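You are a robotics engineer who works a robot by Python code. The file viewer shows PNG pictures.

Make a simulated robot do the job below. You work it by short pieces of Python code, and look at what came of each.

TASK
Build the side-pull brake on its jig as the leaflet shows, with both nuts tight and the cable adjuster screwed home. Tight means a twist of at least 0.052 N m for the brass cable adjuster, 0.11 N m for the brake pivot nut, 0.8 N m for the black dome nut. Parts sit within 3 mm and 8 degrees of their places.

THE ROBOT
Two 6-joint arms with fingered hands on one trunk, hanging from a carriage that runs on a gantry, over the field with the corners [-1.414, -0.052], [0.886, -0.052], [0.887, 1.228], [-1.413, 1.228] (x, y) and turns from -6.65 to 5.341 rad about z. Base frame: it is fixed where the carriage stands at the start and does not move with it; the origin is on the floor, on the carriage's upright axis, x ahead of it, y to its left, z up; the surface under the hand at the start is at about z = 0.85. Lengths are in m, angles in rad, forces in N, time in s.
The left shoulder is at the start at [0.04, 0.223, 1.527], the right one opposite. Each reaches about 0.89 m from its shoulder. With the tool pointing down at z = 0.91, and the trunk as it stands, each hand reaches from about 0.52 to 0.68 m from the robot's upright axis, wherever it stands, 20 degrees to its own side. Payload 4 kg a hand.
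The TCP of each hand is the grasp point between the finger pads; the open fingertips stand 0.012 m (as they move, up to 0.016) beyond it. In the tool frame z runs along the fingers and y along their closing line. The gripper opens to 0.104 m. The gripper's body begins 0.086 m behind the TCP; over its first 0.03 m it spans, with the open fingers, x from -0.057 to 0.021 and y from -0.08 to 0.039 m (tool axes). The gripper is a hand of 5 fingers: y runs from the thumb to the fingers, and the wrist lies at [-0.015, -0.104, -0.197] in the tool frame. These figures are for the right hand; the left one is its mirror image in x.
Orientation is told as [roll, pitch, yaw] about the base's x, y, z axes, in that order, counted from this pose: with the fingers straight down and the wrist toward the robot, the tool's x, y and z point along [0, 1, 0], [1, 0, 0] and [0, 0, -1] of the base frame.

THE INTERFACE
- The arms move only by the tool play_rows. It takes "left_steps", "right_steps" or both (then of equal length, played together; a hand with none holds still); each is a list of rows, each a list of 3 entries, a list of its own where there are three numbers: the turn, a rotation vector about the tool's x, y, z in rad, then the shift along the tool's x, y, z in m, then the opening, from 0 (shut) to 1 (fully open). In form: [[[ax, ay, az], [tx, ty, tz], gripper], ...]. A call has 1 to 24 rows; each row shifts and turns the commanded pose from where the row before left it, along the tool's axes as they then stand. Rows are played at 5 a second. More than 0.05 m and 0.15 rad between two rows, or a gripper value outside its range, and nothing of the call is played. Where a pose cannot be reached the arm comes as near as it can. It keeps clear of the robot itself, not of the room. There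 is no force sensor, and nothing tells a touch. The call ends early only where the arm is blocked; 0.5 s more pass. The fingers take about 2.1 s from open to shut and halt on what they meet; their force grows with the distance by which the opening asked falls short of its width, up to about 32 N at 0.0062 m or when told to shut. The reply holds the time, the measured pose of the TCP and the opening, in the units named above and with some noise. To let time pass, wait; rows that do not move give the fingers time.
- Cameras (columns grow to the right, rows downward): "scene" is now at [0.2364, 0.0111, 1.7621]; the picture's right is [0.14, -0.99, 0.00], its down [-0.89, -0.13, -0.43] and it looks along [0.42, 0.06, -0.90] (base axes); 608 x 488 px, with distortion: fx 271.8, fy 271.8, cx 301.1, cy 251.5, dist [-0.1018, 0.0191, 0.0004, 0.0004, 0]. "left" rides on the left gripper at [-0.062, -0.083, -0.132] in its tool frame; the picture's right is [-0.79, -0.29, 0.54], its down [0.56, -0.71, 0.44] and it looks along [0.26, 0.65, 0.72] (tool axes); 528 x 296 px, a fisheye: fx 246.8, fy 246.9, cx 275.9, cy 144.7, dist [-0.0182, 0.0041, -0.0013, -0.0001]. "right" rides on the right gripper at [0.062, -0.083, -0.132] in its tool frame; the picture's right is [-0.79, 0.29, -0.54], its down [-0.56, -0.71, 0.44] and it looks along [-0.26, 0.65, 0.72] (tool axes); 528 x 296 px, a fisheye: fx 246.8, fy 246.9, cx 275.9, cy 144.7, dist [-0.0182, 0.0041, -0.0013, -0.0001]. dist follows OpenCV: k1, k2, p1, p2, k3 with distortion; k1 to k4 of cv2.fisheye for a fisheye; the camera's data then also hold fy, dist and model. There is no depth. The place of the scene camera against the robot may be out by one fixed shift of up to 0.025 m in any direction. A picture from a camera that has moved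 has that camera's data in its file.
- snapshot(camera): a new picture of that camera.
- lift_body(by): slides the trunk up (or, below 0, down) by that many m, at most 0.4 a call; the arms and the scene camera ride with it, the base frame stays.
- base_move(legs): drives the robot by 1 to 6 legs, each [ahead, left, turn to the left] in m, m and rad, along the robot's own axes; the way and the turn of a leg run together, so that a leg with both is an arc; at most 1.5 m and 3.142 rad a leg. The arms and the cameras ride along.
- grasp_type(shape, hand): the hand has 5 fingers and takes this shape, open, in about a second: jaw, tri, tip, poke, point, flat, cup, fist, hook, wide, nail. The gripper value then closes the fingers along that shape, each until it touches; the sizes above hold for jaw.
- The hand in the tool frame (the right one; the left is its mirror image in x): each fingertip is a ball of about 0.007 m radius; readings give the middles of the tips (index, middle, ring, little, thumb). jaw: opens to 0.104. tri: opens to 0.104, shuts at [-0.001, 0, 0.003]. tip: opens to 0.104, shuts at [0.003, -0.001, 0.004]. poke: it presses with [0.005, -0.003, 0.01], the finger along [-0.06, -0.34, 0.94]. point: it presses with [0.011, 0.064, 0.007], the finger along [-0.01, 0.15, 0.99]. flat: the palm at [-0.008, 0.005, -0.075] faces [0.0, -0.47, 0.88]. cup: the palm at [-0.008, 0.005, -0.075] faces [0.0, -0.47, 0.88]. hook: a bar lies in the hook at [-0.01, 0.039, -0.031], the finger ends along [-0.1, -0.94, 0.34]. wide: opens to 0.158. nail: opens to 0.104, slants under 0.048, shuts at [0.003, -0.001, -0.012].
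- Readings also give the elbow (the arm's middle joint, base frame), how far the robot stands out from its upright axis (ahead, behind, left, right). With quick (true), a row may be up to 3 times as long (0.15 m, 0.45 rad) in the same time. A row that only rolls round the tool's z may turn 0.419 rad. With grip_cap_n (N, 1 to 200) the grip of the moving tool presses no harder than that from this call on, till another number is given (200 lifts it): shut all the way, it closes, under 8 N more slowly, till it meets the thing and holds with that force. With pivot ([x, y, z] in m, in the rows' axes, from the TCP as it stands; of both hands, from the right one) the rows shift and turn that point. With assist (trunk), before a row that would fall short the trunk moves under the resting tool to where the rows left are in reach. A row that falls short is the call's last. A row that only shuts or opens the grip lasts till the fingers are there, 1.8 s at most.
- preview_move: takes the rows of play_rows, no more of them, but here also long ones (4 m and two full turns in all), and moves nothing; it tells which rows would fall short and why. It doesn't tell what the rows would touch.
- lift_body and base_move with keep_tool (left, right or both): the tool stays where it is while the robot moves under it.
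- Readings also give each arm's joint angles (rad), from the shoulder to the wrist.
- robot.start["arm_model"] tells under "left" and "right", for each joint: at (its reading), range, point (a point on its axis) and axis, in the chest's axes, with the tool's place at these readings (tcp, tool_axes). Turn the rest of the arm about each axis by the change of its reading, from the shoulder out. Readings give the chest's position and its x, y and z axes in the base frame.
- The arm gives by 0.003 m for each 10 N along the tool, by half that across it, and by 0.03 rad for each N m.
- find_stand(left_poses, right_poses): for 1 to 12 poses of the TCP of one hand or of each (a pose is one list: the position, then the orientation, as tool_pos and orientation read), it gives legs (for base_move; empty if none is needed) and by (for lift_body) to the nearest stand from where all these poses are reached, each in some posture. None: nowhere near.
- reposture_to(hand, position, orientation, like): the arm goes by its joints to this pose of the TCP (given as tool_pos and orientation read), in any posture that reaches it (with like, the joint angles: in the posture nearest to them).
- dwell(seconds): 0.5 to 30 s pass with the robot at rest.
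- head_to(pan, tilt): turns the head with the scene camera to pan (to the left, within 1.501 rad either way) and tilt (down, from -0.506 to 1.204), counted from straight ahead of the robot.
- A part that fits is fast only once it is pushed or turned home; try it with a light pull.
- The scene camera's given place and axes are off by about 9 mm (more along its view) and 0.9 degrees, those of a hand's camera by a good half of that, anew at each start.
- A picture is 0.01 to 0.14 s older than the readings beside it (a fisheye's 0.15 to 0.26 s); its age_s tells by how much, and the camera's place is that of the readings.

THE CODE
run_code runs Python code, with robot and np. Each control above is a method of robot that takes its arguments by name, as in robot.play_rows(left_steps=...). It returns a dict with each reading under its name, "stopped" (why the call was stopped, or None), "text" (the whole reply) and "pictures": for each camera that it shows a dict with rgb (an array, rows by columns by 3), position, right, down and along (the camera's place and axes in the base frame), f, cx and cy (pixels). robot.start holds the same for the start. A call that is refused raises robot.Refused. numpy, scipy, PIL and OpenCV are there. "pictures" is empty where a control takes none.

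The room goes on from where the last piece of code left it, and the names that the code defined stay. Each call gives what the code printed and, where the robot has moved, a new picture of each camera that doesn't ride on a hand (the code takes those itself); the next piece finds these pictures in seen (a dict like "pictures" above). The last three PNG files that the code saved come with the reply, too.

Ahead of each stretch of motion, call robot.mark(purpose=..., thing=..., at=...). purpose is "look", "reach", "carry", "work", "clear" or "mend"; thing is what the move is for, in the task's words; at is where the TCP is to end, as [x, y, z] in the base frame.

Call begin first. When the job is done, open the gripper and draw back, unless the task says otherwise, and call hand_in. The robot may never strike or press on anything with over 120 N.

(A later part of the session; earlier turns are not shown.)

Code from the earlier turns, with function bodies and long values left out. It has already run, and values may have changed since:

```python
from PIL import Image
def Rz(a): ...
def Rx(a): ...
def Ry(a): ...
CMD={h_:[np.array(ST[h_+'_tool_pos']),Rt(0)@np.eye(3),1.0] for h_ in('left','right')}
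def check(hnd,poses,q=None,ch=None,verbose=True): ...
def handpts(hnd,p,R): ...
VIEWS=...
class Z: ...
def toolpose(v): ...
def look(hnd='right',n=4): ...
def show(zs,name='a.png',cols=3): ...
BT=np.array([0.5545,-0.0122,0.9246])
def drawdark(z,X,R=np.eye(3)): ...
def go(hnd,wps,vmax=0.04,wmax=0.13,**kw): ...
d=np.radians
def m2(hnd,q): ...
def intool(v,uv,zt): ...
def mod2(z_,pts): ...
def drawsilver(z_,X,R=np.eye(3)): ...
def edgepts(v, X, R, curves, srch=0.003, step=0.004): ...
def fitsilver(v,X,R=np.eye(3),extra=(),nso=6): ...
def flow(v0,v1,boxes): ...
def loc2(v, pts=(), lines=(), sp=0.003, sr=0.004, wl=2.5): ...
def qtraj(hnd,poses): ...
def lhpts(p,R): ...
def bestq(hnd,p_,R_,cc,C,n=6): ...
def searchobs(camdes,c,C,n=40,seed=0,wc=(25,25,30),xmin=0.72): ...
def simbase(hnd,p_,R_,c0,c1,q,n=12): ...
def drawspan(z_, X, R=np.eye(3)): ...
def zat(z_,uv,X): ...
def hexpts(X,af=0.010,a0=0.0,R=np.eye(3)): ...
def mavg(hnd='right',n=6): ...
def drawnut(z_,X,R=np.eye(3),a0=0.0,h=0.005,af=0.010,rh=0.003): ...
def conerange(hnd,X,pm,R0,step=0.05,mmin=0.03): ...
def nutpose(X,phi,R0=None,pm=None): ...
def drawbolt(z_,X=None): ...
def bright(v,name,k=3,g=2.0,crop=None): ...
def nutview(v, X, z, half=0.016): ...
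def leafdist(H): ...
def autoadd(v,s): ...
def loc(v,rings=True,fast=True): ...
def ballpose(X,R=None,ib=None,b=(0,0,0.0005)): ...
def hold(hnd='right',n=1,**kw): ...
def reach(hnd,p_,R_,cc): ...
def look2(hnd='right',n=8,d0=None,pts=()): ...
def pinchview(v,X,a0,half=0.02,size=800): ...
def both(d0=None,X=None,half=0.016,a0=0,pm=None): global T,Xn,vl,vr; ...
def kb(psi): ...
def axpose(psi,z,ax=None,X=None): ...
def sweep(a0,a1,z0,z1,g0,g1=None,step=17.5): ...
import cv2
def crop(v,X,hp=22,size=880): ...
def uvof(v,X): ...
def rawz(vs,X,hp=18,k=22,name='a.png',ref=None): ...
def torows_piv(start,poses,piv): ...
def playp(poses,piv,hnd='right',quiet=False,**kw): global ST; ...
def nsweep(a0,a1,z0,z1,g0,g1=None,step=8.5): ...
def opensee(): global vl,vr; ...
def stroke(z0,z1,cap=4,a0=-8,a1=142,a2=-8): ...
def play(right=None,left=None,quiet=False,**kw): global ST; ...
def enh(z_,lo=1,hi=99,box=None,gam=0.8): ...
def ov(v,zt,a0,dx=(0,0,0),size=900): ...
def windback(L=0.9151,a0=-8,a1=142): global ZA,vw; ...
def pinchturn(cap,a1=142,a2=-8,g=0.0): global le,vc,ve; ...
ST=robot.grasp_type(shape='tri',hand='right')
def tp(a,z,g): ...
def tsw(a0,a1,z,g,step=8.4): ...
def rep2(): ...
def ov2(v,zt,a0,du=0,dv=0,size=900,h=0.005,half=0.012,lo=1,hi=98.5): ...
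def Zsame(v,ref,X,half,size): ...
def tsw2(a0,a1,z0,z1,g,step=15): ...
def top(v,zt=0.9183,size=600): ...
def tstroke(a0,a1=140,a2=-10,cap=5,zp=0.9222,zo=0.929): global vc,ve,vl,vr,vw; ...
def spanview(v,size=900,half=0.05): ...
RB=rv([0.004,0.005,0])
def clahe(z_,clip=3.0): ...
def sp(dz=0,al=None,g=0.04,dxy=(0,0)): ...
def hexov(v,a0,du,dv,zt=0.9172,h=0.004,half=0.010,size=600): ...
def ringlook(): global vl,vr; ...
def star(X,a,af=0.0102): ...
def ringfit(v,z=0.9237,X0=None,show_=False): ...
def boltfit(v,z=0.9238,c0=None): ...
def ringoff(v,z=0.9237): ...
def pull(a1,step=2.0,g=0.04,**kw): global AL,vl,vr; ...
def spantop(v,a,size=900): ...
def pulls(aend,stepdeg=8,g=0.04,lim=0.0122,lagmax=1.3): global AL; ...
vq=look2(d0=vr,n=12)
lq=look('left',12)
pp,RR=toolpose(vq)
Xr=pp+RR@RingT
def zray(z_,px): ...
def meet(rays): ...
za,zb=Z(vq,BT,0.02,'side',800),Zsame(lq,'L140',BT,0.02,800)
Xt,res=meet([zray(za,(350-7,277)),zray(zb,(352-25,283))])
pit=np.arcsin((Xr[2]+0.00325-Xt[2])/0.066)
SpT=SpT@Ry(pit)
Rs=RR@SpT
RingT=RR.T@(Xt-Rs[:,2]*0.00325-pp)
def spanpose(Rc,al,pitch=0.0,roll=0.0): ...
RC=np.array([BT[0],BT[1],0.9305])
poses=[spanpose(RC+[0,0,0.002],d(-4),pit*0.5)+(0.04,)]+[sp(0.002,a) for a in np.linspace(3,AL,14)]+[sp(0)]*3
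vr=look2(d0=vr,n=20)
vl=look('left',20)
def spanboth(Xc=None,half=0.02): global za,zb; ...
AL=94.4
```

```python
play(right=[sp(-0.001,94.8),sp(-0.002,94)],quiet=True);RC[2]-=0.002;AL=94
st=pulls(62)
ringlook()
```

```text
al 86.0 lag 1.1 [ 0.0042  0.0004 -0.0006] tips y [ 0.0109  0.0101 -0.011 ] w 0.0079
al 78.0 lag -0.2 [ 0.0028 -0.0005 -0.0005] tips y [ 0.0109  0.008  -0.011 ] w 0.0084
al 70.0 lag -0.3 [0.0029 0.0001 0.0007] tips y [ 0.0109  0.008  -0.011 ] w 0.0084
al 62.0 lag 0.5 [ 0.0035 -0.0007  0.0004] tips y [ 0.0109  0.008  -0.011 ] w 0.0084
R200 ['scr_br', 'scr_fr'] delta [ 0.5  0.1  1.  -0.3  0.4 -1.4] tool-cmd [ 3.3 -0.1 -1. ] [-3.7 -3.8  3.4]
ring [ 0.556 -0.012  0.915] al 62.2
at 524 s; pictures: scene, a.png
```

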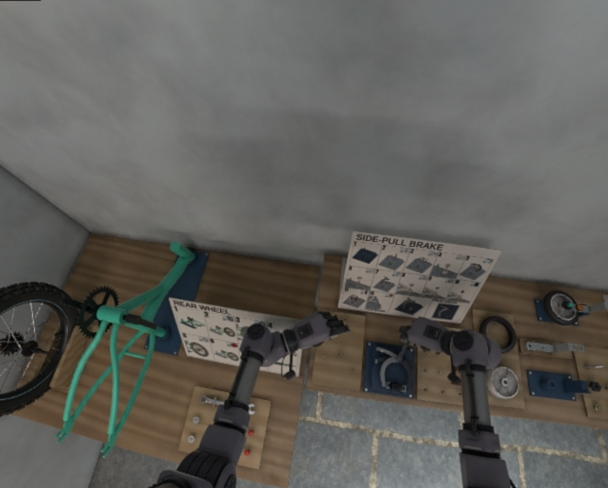

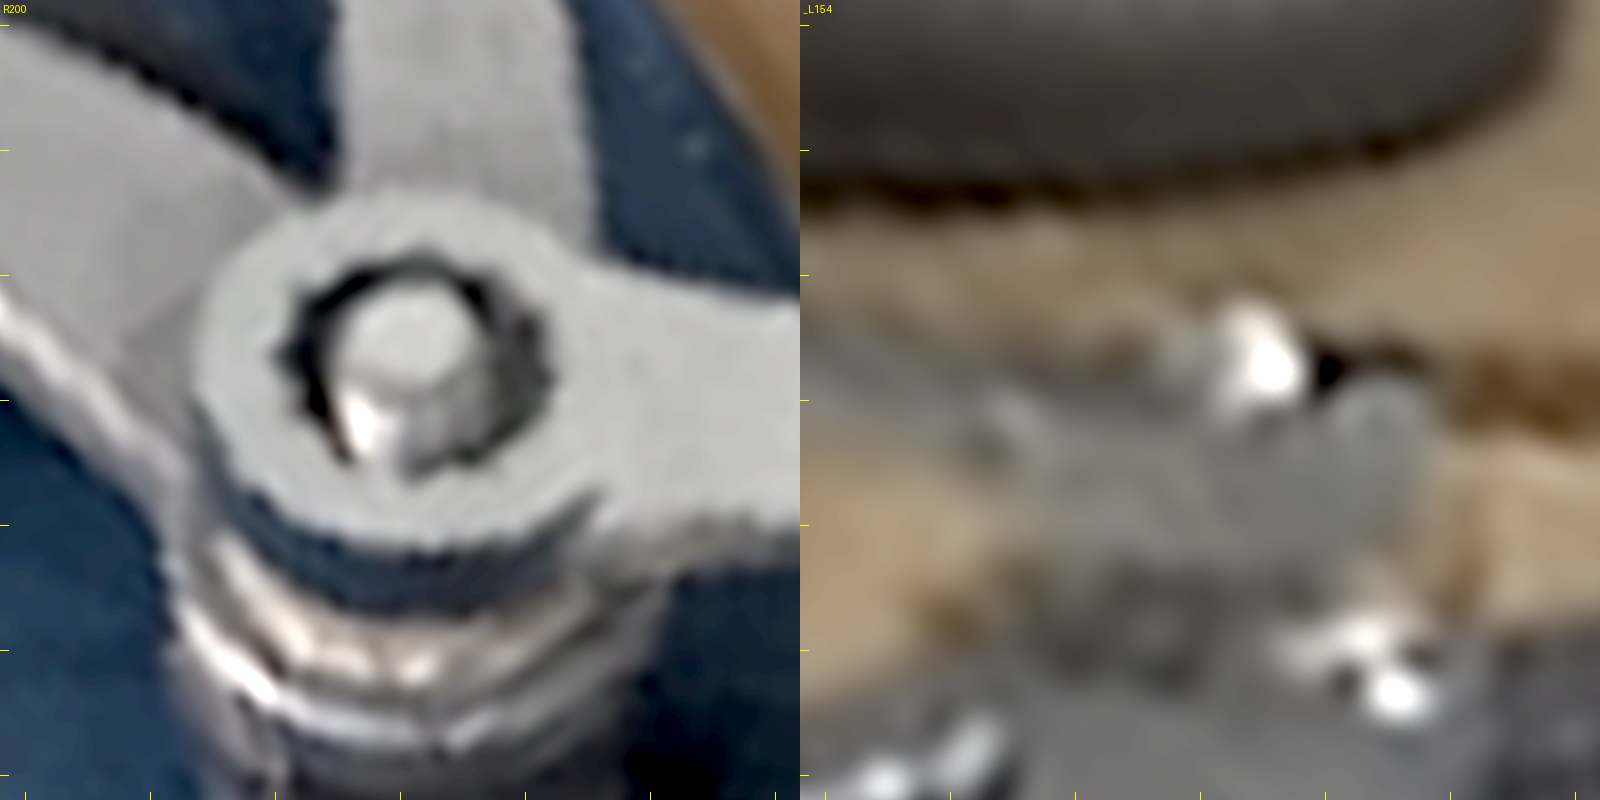

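```python
PIT=0.0
def sp(dz=0,al=None,g=0.04,dxy=(0,0),pit=None):
    # pit: extra turn of the hand about the grip that presses the ring down
    pit=PIT if pit is None else pit;a=d(AL if al is None else al)
    return spanpose(RC+[dxy[0],dxy[1],dz-0.066*np.sin(pit)],a,pit)+(g,)
play(right=[sp(0.0012,58,pit=d(1)),sp(0.0024,54,pit=d(2)),sp(0.0032,50,pit=d(3))],quiet=True);RC[2]+=0.0032;PIT=d(3);AL=50
st=pulls(26)
ringlook()
```

```text
al 42.0 lag 0.7 [ 0.0038 -0.0007 -0.0009] tips y [ 0.0109  0.009  -0.0097] w 0.0085
al 34.0 lag 0.6 [ 0.0027 -0.0015 -0.0008] tips y [ 0.0109  0.009  -0.0097] w 0.0083
al 26.0 lag 0.9 [ 0.0043 -0.0008 -0.0003] tips y [ 0.0109  0.009  -0.0097] w 0.0083
R201 ['scr_br'] delta [ 0.  -0.   1.1  0.1 -0.3 -0.9] tool-cmd [ 4.5 -1.2 -1.2] [-5.6 -6.2  7.2]
ring [ 0.5562 -0.0121  0.9149] al 26.4
at 528 s; pictures: scene, a.png
```

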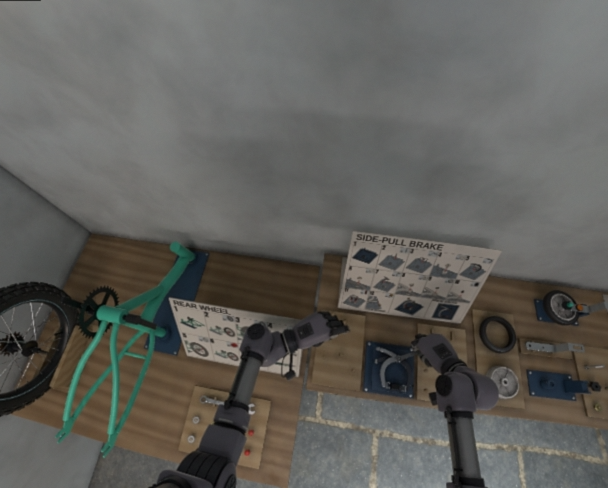

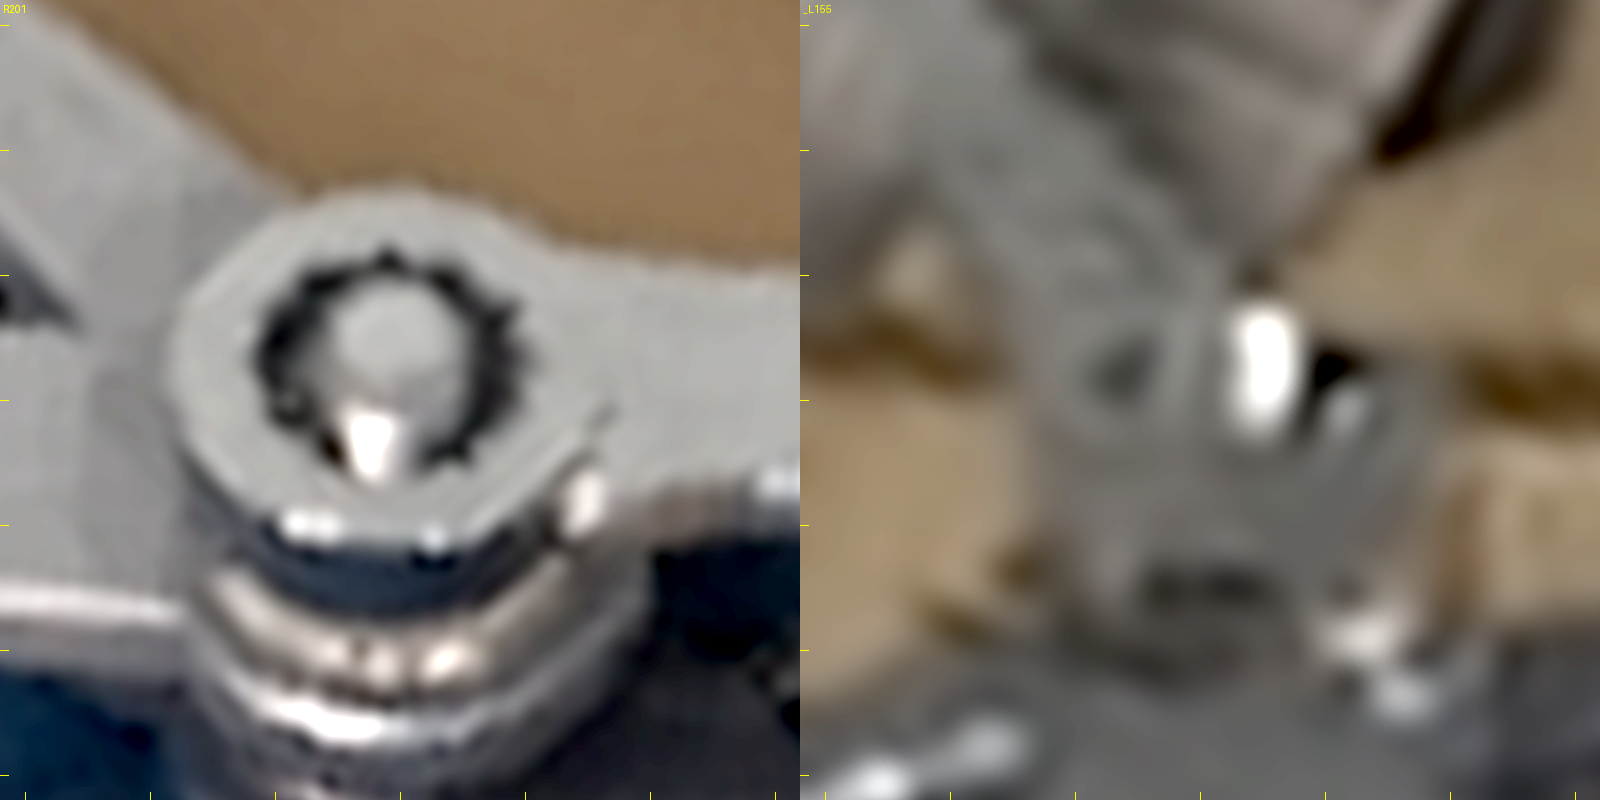

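```python
st=pulls(-26)
ringlook()
```

```text
al 18.0 lag -0.9 [0.0034 0.0006 0.0002] tips y [ 0.012   0.0101 -0.0097] w 0.0083
al 10.0 lag 0.1 [ 0.0035 -0.0005 -0.001 ] tips y [ 0.012   0.0101 -0.0093] w 0.0083
al 2.0 lag 1.2 [ 0.0036 -0.0017  0.0001] tips y [ 0.012   0.0101 -0.0098] w 0.0076
al -6.0 lag 1.3 [ 0.0022 -0.0018  0.0001] tips y [ 0.0117  0.0101 -0.0098] w 0.0076
al -14.0 lag 1.2 [ 0.0027 -0.0016 -0.001 ] tips y [ 0.0117  0.0101 -0.0098] w 0.0071
al -22.0 lag 1.1 [ 0.0031 -0.0017  0.0003] tips y [ 0.0117  0.0101 -0.0098] w 0.0071
al -26.0 lag 1.3 [ 0.0036 -0.0023  0.0006] tips y [ 0.0117  0.0101 -0.0098] w 0.0071
R202 ['scr_bl', 'scr_fl'] delta [ 0.   0.9  1.5 -1.8 -0.5 -1.8] tool-cmd [ 1.8 -2.9 -1.1] [-9.4 -2.2  6.8]
ring [ 0.5558 -0.0121  0.916 ] al -25.6
at 534 s; pictures: scene, a.png
```

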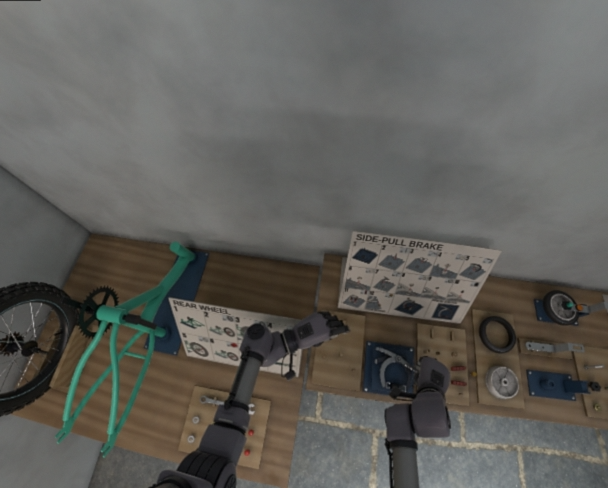

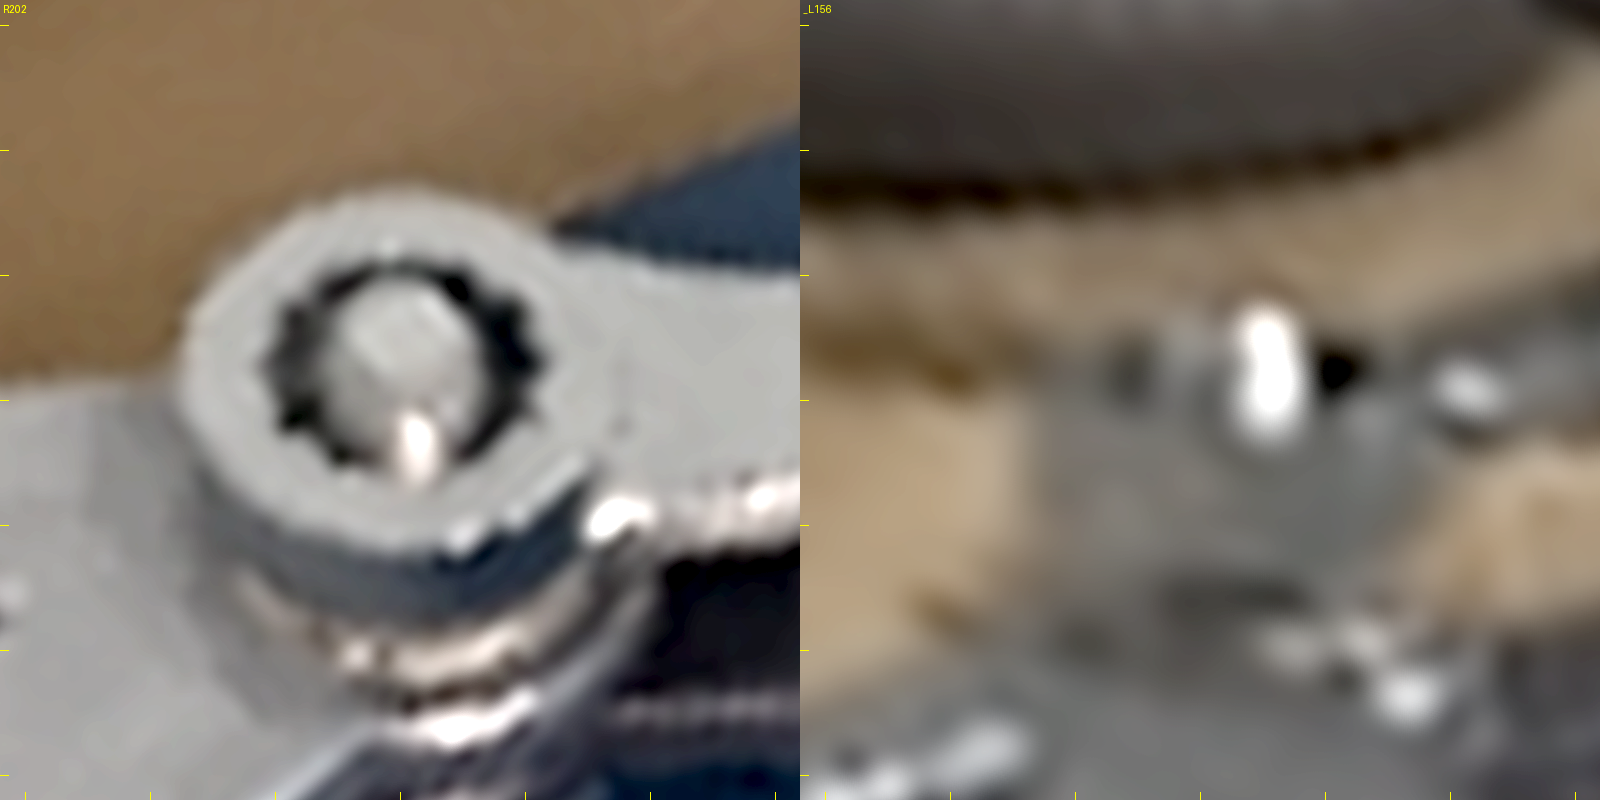

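```python
vr=look2(d0=vr,n=24);vl=look('left',24)
im=Image.new('RGB',(1800,1400))
for i,v in enumerate(['R195',vr]):
    a=np.clip(VIEWS[v][1]['rgb'].astype(float)*1.4,0,255).astype(np.uint8);im.paste(Image.fromarray(a).crop((160,110,340,250)).resize((900,700),Image.BICUBIC),(i*900,0))
for i,v in enumerate(['L149',vl]):
    a=np.clip(VIEWS[v][1]['rgb'].astype(float)*1.6,0,255).astype(np.uint8);im.paste(Image.fromarray(a).crop((348,110,528,250)).resize((900,700),Image.BICUBIC),(i*900,700))
im.save('a.png')
def shift(v0,v1,box):
    a,b=[VIEWS[v][1]['rgb'].astype(np.float32).mean(2)[box[1]:box[3],box[0]:box[2]] for v in (v0,v1)]
    W=np.eye(2,3,dtype=np.float32)
    try:cc,W=cv2.findTransformECC(a,b,W,cv2.MOTION_TRANSLATION,(3,100,1e-6),None,3)
    except Exception as e_:return None
    return W[:,2].round(2),round(cc,3)
for nm,box in dict(scr_bl=(384,228,404,248),scr_fl=(504,196,524,216),peg=(456,228,476,256),eye=(386,176,406,196),holder=(476,138,500,172),darkclamp=(422,172,442,190),leaf=(336,150,380,196)).items():
    print(nm,[shift('L149',v,box) for v in ('L152','L154','L155',vl)])
```

```text
R203 ['scr_bl', 'scr_fl'] delta [-0.1  0.9  2.  -1.9 -0.6 -2. ] tool-cmd [ 1.8 -3.  -1.2] [-9.5 -2.2  7.3]
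scr_bl [(array([ 0.35, -0.13], dtype=float32), 0.975), (array([ 0.22, -0.06], dtype=float32), 0.984), (array([ 0.15, -0.2 ], dtype=float32), 0.981), (array([ 0.17, -0.07], dtype=float32), 0.988)]
scr_fl [(array([-0.3 , -0.24], dtype=float32), 0.982), (array([-0.3 , -0.17], dtype=float32), 0.985), (array([-0.33, -0.43], dtype=float32), 0.962), (array([ 0.15, -0.19], dtype=float32), 0.987)]
peg [(array([-0.17, -0.56], dtype=float32), 0.984), (array([-0.08, -0.34], dtype=float32), 0.989), (array([-0.02, -0.68], dtype=float32), 0.99), (array([ 0.26, -0.34], dtype=float32), 0.978)]
eye [(array([ 0.27, -0.25], dtype=float32), 0.929), (array([ 0.04, -0.11], dtype=float32), 0.953), (array([ 0.3 , -0.25], dtype=float32), 0.907), (array([ 0.3 , -0.04], dtype=float32), 0.98)]
holder [(array([-0.23, -0.37], dtype=float32), 0.949), (array([-0.18, -0.18], dtype=float32), 0.976), (array([-0.15, -0.32], dtype=float32), 0.954), (array([ 0.16, -0.14], dtype=float32), 0.981)]
darkclamp [(array([ 0.48, -0.73], dtype=float32), 0.968), (array([ 0.2 , -0.57], dtype=float32), 0.986), (array([ 0.63, -0.88], dtype=float32), 0.989), (array([ 0.62, -0.48], dtype=float32), 0.973)]
leaf [(array([-0.02,  0.77], dtype=float32), 0.5), (array([ 0.19, -0.19], dtype=float32), 0.555), (array([ 0.03, -0.18], dtype=float32), 0.992), (array([ 0.12, -0.08], dtype=float32), 0.998)]
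at 534 s; pictures: a.png
```

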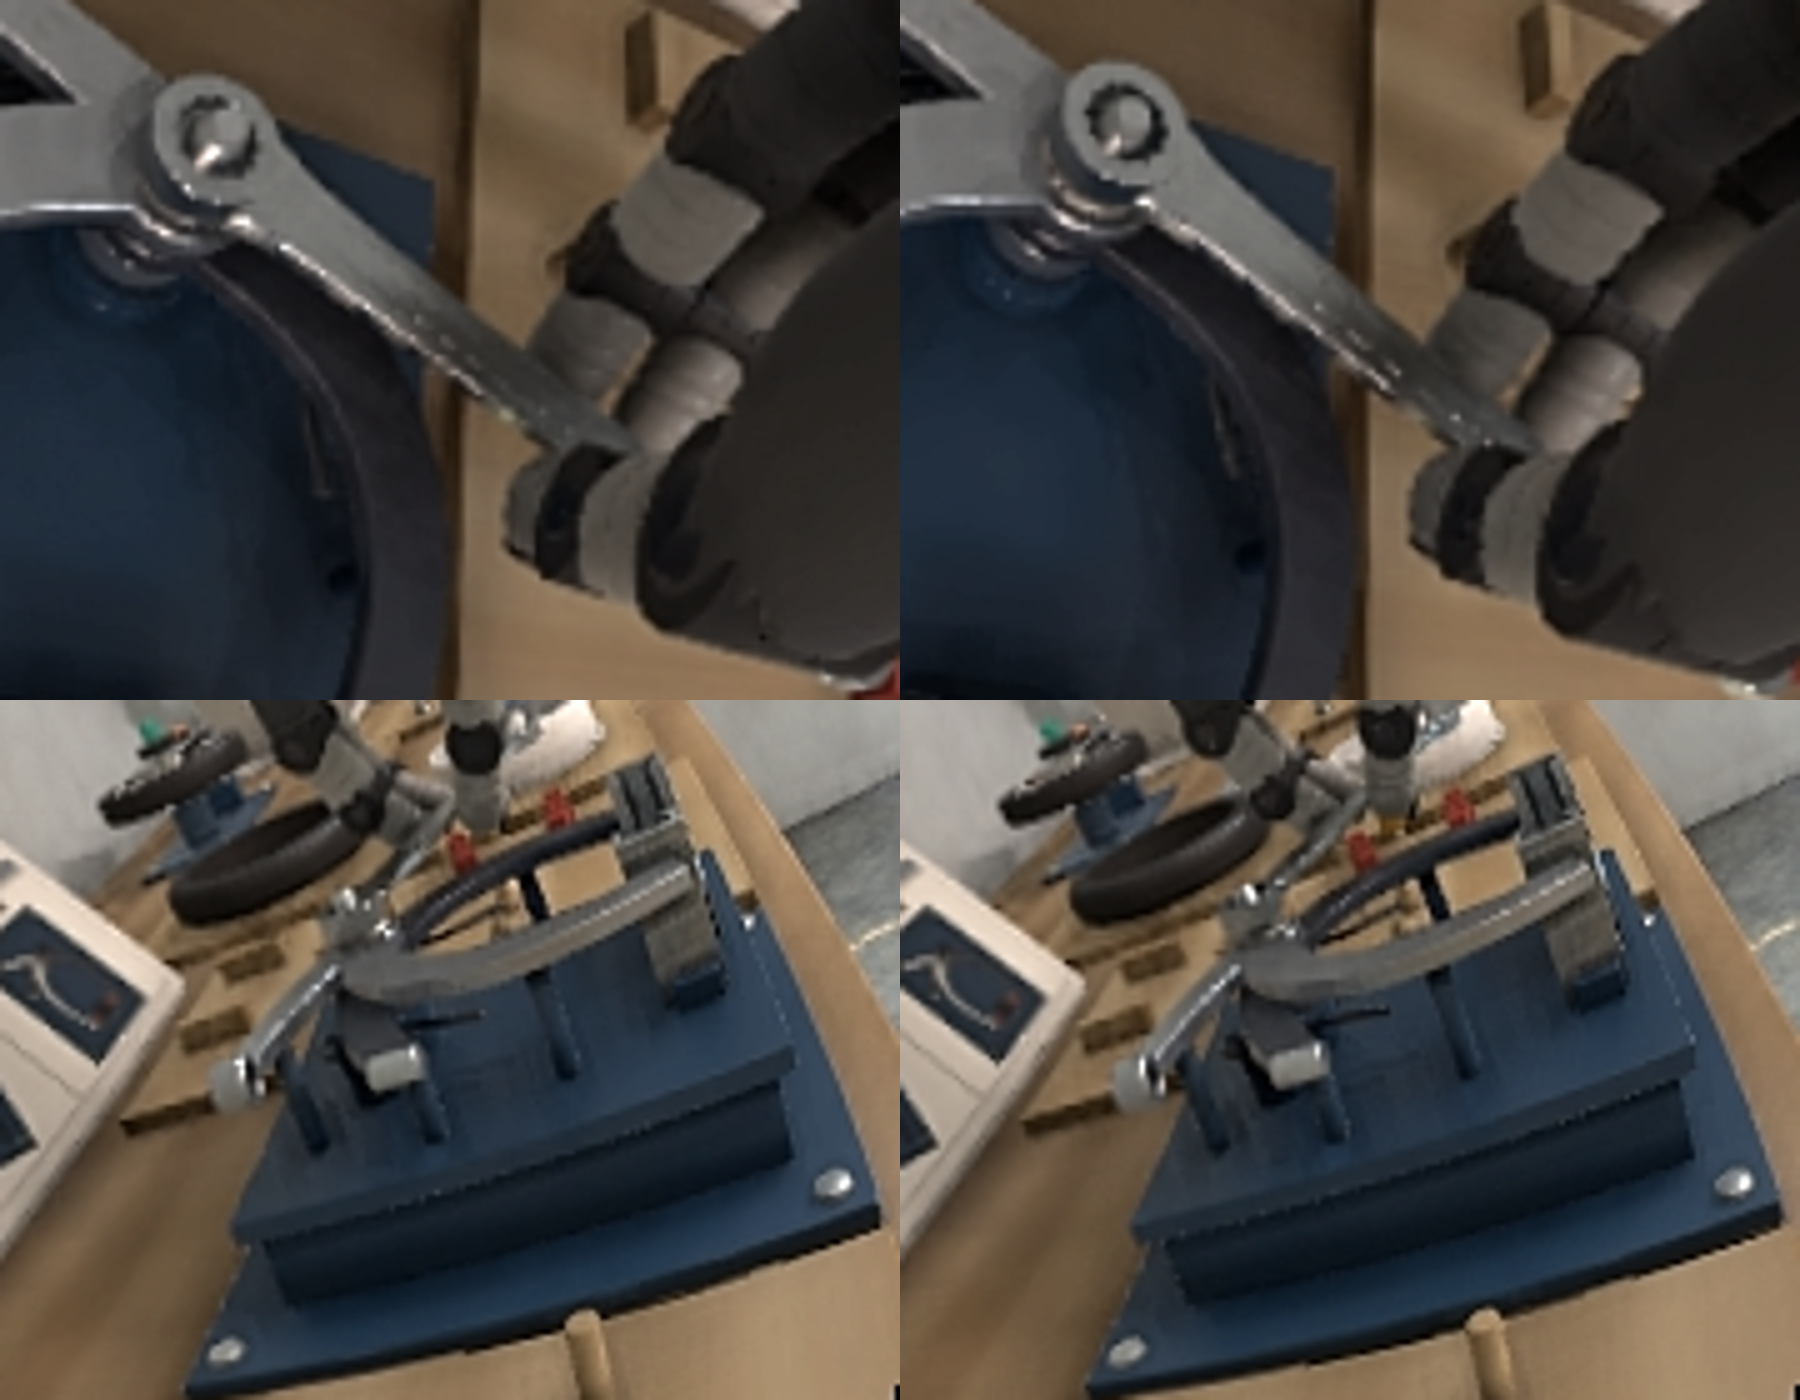

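```python
vA,lA=vr,vl
play(right=[sp(0,-24.5),sp(0,-23),sp(0,-23),sp(0,-23)]);AL=-23;print(np.array(ST['right_fingertips'])[[0,1,4]].tolist())
vr=look2(d0=vr,n=24);vl=look('left',24)
BX=dict(ring=(190,120,218,148),handle=(236,160,262,184),index=(266,166,290,190),middle=(284,176,308,198),thumb=(260,200,286,228),thumbbase=(300,170,335,235))
for nm,box in BX.items():print(nm,shift(vA,vr,box),shift('R195',vr,box))
print('pivot',shift(lA,vl,(406,140,430,170)),'leaf',shift(lA,vl,(336,150,380,196)),'clamp',shift(lA,vl,(422,172,442,190)))
im=Image.new('RGB',(1800,700))
for i,v in enumerate([vA,vr]):
    a=np.clip(VIEWS[v][1]['rgb'].astype(float)*1.4,0,255).astype(np.uint8);im.paste(Image.fromarray(a).crop((160,110,340,250)).resize((900,700),Image.BICUBIC),(i*900,0))
im.save('a.png')
```

```text
right t 534.8 cmd [0.4949 0.0159 0.9255] meas-cmd mm [ 2.5 -0.6  0.2] rot mrad [-8. -1.  4.] w 0.0081 chest z 1.5494 stopped None
[[0.0063, 0.0098, 0.004], [-0.0094, 0.0093, 0.004], [0.0019, -0.0105, 0.0021]]
R204 ['scr_bl', 'scr_fl'] delta [-0.4  0.5  1.9 -1.1 -1.  -1.2] tool-cmd [ 2.7 -2.  -2. ] [-9.3 -0.3  4.9]
ring (array([ 0.99, -1.86], dtype=float32), 0.979) None
handle (array([ 0.81, -0.24], dtype=float32), 0.923) (array([ 1.84, -2.36], dtype=float32), 0.904)
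index (array([0.3 , 0.22], dtype=float32), 0.966) (array([ 0.3 , -0.37], dtype=float32), 0.961)
middle (array([-0.34,  0.86], dtype=float32), 0.983) (array([-0.18,  1.17], dtype=float32), 0.968)
thumb (array([-1.28,  0.64], dtype=float32), 0.955) (array([-0.53,  0.27], dtype=float32), 0.955)
thumbbase (array([-0.42,  0.86], dtype=float32), 0.955) (array([0.  , 1.34], dtype=float32), 0.979)
pivot (array([-0.2 ,  0.14], dtype=float32), 0.946) leaf (array([-0.08,  0.05], dtype=float32), 0.999) clamp (array([0.08, 0.09], dtype=float32), 0.996)
at 535 s; pictures: scene, a.png
```

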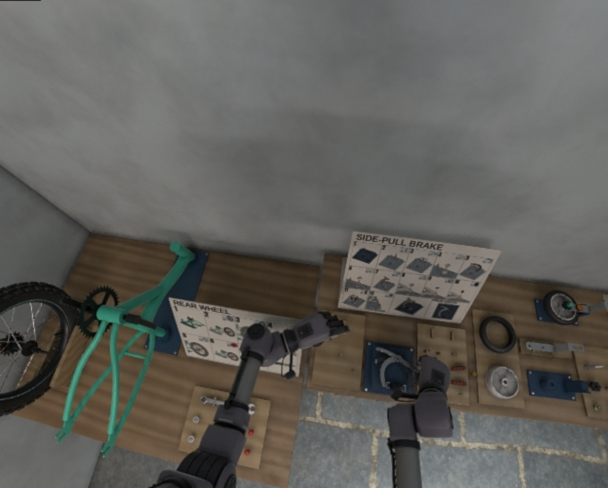

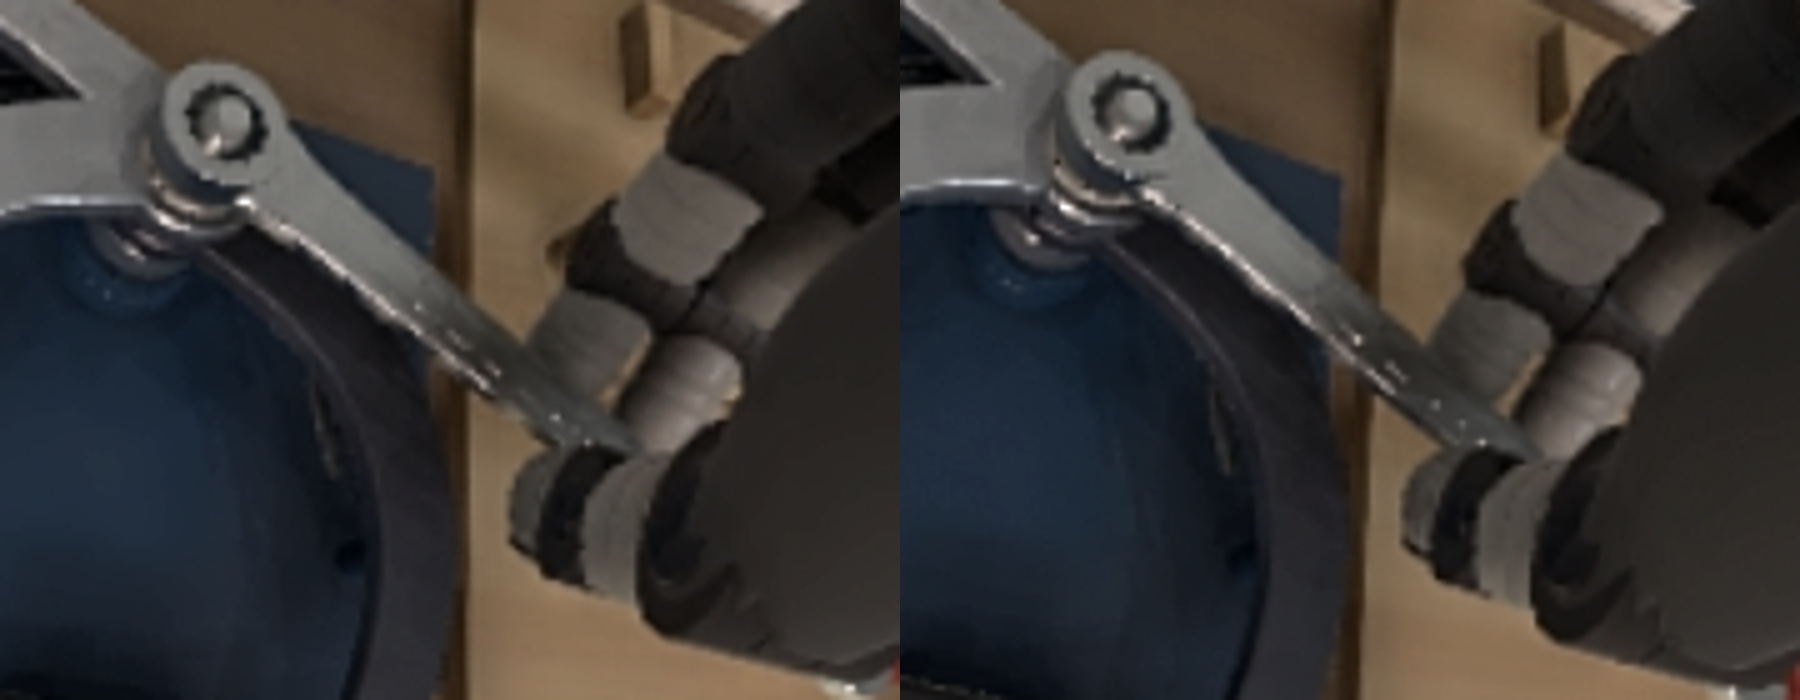

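```python
print(RC)
RC0_=RC.copy();PIT=0.0
poses=[sp(0.001,-23,pit=d(2)),sp(0.004,-23,pit=d(0.5)),sp(0.009,-23),sp(0.0135,-21)]+[sp(0.015,a) for a in np.linspace(-14,100,16)]+[sp(0.0125,100)]*3
play(right=poses);RC[2]+=0.0125;AL=100
vr=look2(d0='R198',n=20);vl=look('left',20);spanboth()
```

```text
[ 0.5562 -0.0116  0.9179]
right t 539.5 cmd [ 0.5643 -0.0762  0.9367] meas-cmd mm [ 5.4 -0.9 -0.2] rot mrad [-3. -1.  3.] w 0.0073 chest z 1.5494 stopped None
R205 ['scr_bl', 'scr_br', 'scr_fr'] delta [ 0.8  0.1 -0.4 -0.1  0.7 -1.2] tool-cmd [ 3.3  2.6 -1.2] [-3.1  0.   2.3]
ring [ 0.5567 -0.0102  0.9305] al 100.1 up [ 0.005 -0.001  1.   ]
at 540 s; pictures: scene, a.png
```

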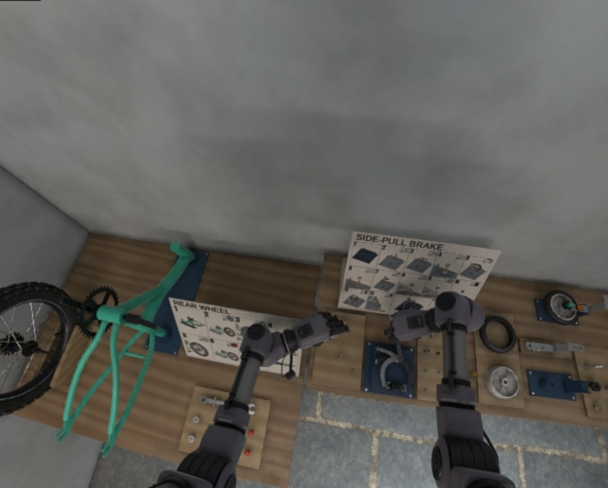

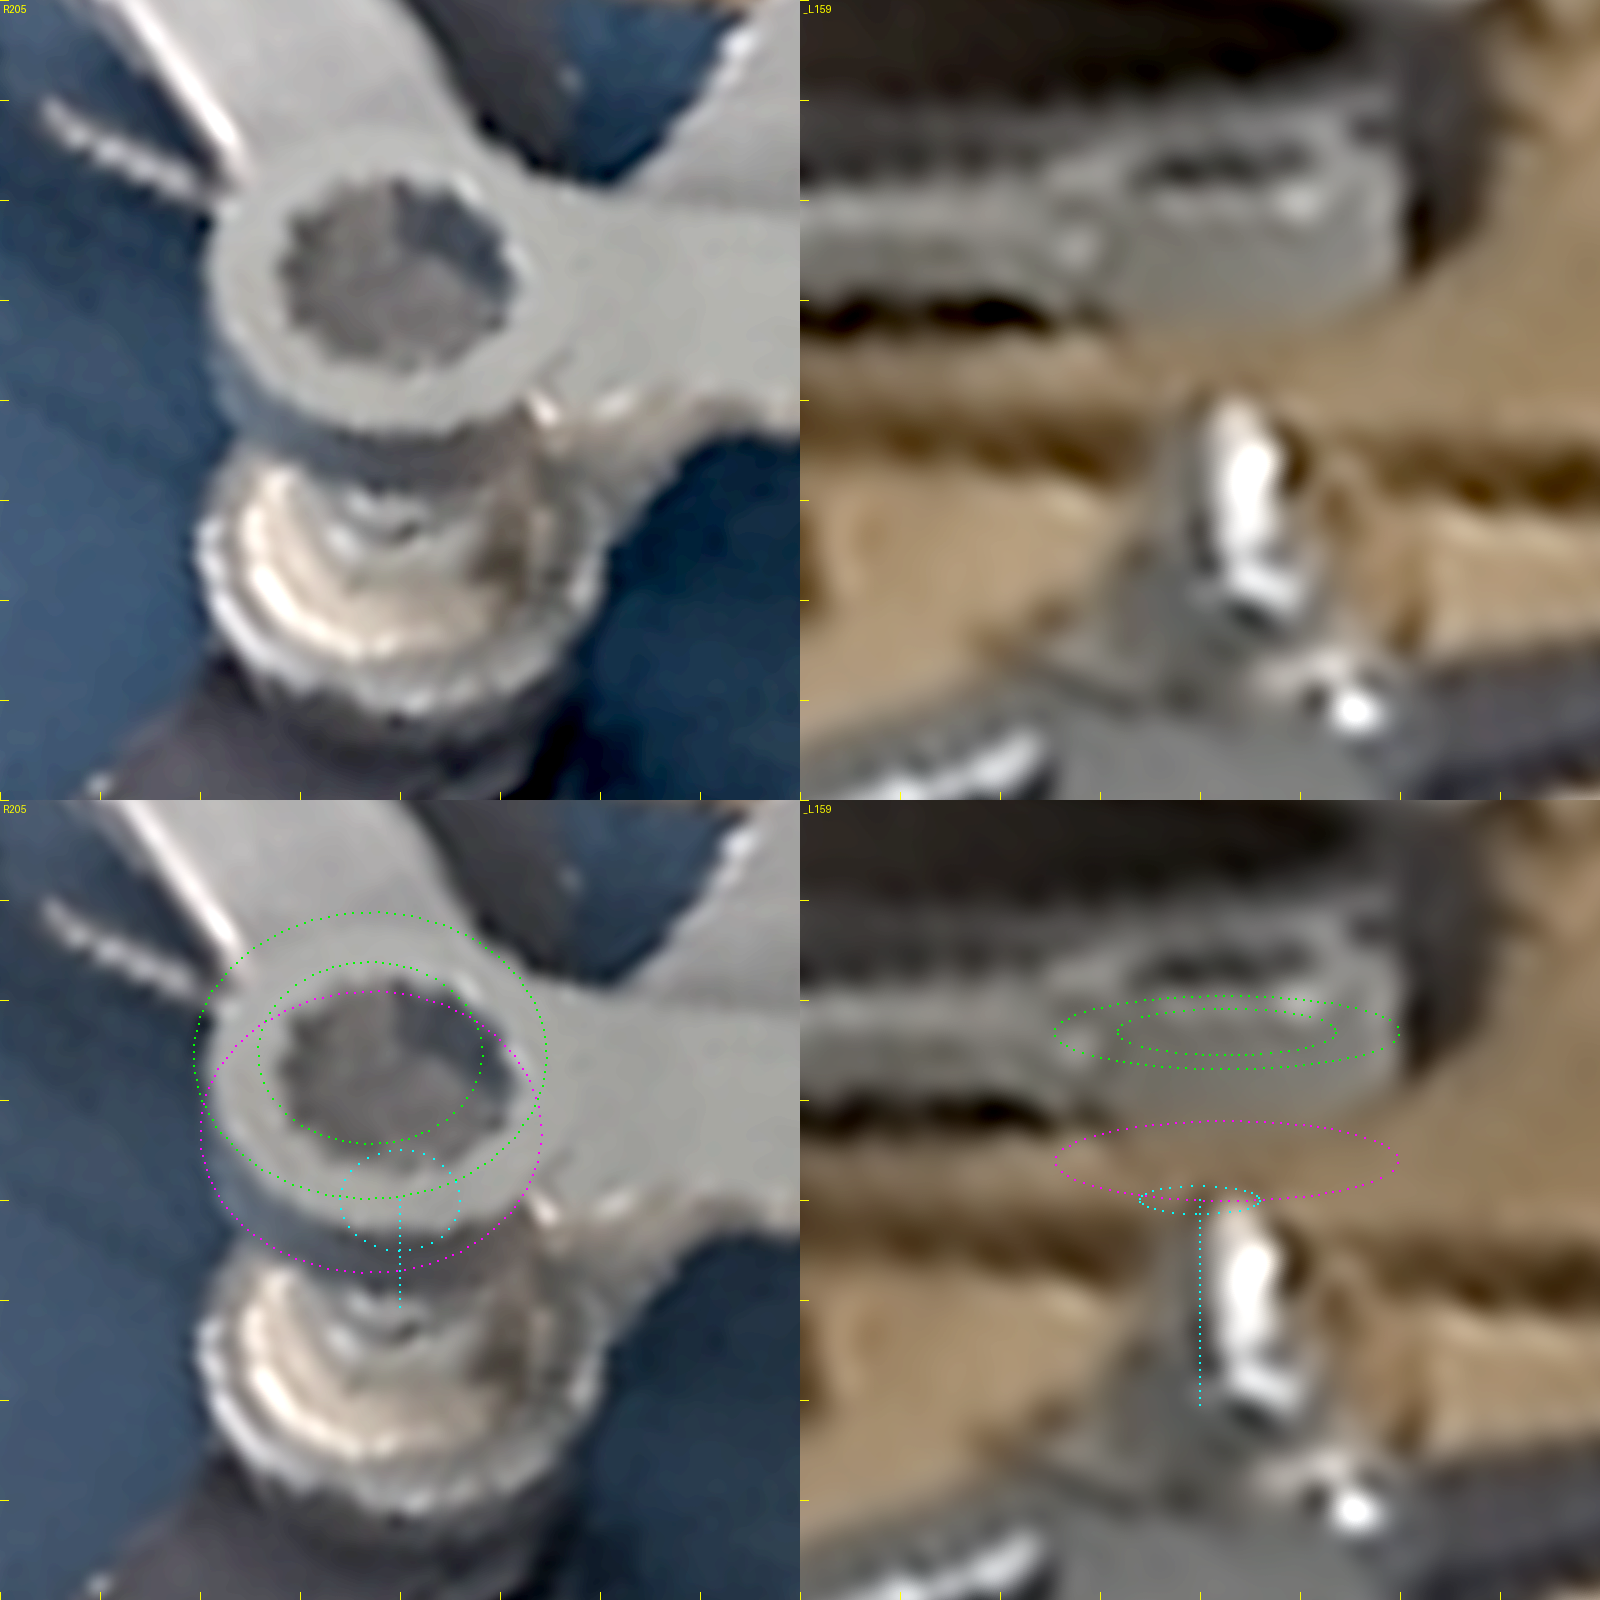

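```python
def refit(pr,pl):
    global SpT,RingT
    pp,RR=toolpose(vr);Xr=pp+RR@RingT
    Xt,res=meet([zray(za,pr),zray(zb,pl)]);pit=np.arcsin((Xr[2]+0.00325-Xt[2])/0.066);print(Xt,res,'pitch',np.degrees(pit))
    SpT=SpT@Ry(pit);Rs=RR@SpT;RingT=RR.T@(Xt-Rs[:,2]*0.00325-pp);return Xt-Rs[:,2]*0.00325
Xc=refit((399,278),(403,168))
# command that leaves the ring where it is, then the shift onto the axis
p,R,g=CMD['right'];p1,R1=spanpose([0,0,0],d(AL));RCnow=(p+RB.T@R@RingT)-(p1+RB.T@R1@RingT);print(RCnow,Xc)
RC=RCnow+np.r_[BT[:2]-Xc[:2],0.9213-Xc[2]];print(RC)
dz=RCnow[2]-RC[2];AL=99
play(right=[sp(dz-0.002,100,pit=d(-1.2)),sp(dz-0.006,99.5),sp(0.003),sp(0.001),sp(0),sp(0),sp(0)])
ringlook();e=ringoff(vr,0.9243)
```

```text
[ 0.5537 -0.0123  0.9363] [np.float64(0.03), np.float64(0.03)] pitch -2.1829836240301073
[ 0.5532 -0.0135  0.9329] [ 0.5537 -0.0122  0.933 ]
[ 0.554  -0.0135  0.9212]
right t 541.0 cmd [ 0.564  -0.0763  0.9274] meas-cmd mm [ 4.  -0.9 -0.4] rot mrad [-6.  3.  3.] w 0.0073 chest z 1.5494 stopped None
R206 ['scr_bl', 'scr_br', 'scr_fr'] delta [ 0.8  0.3 -0.9 -0.6  0.6 -0.9] tool-cmd [ 2.3  1.3 -1.9] [-2.4  2.3  1.6]
ring [ 0.5535 -0.0135  0.9207] al 99.1
R206 ring-bolt mm [-2.1 -1.1] notch 10.8
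at 541 s; pictures: scene, a.png
```

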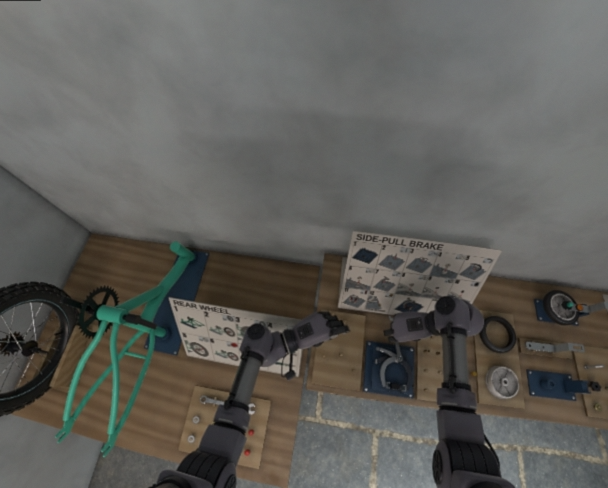

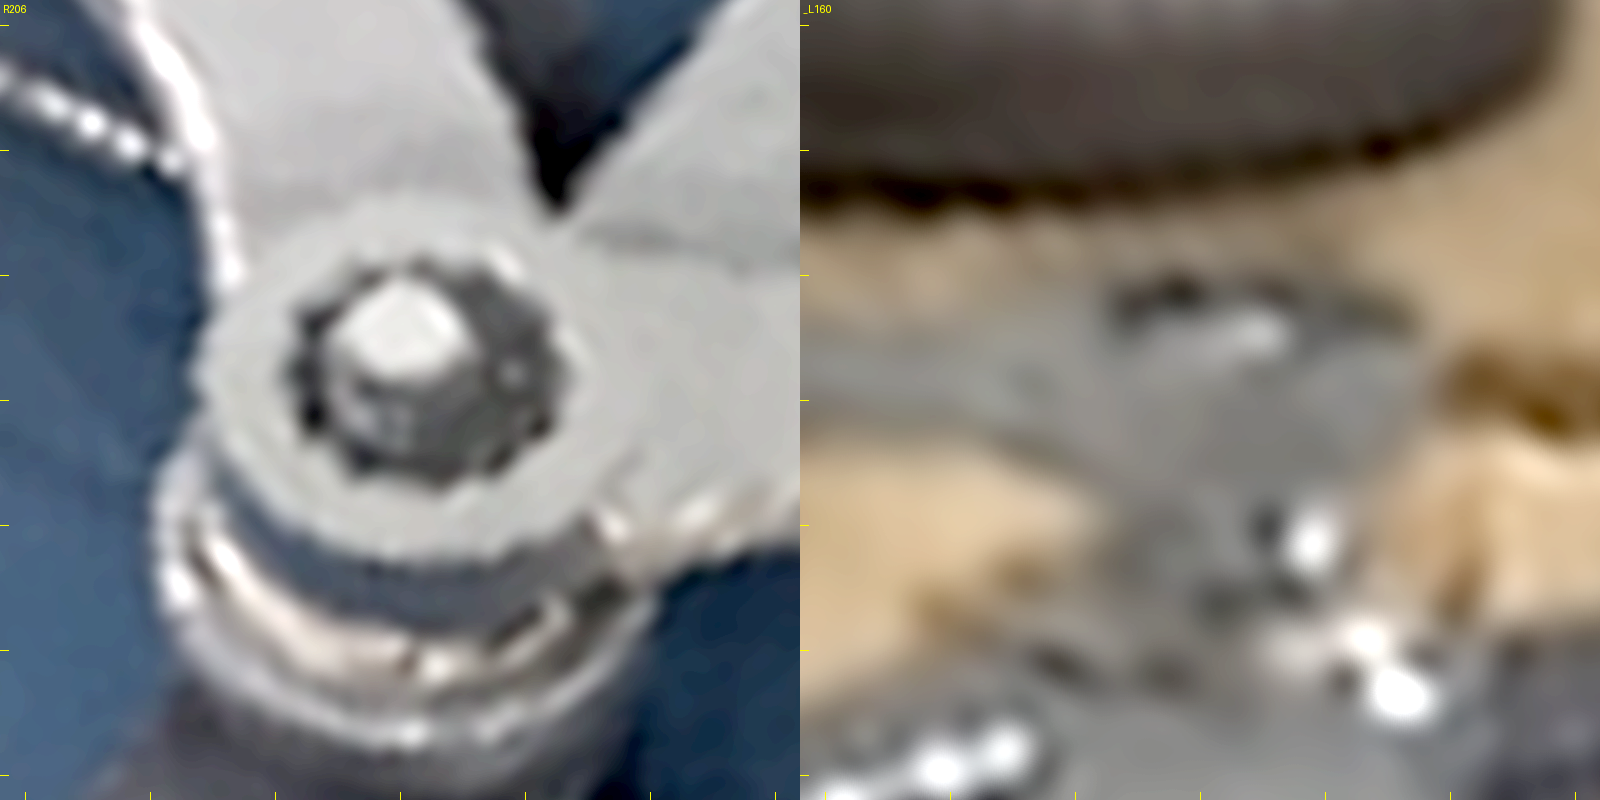

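```python
RC[:2]+=[0.0019,0.0009]
play(right=[sp(0.0003),sp(0),sp(0)])
ringlook();e=ringoff(vr,0.9243)
```

```text
right t 541.7 cmd [ 0.5659 -0.0754  0.9274] meas-cmd mm [ 4.  -0.1 -0.2] rot mrad [-6.  3.  3.] w 0.0073 chest z 1.5494 stopped None
R207 ['scr_bl', 'scr_br', 'scr_fr'] delta [ 1.1  0.1 -1.1  0.3  1.2 -1.7] tool-cmd [ 2.4  1.9 -1.6] [-4.8  2.3  2. ]
ring [ 0.5555 -0.0119  0.9208] al 99.1
R207 ring-bolt mm [-0.4  0. ] notch 11.5
at 542 s; pictures: scene, a.png
```

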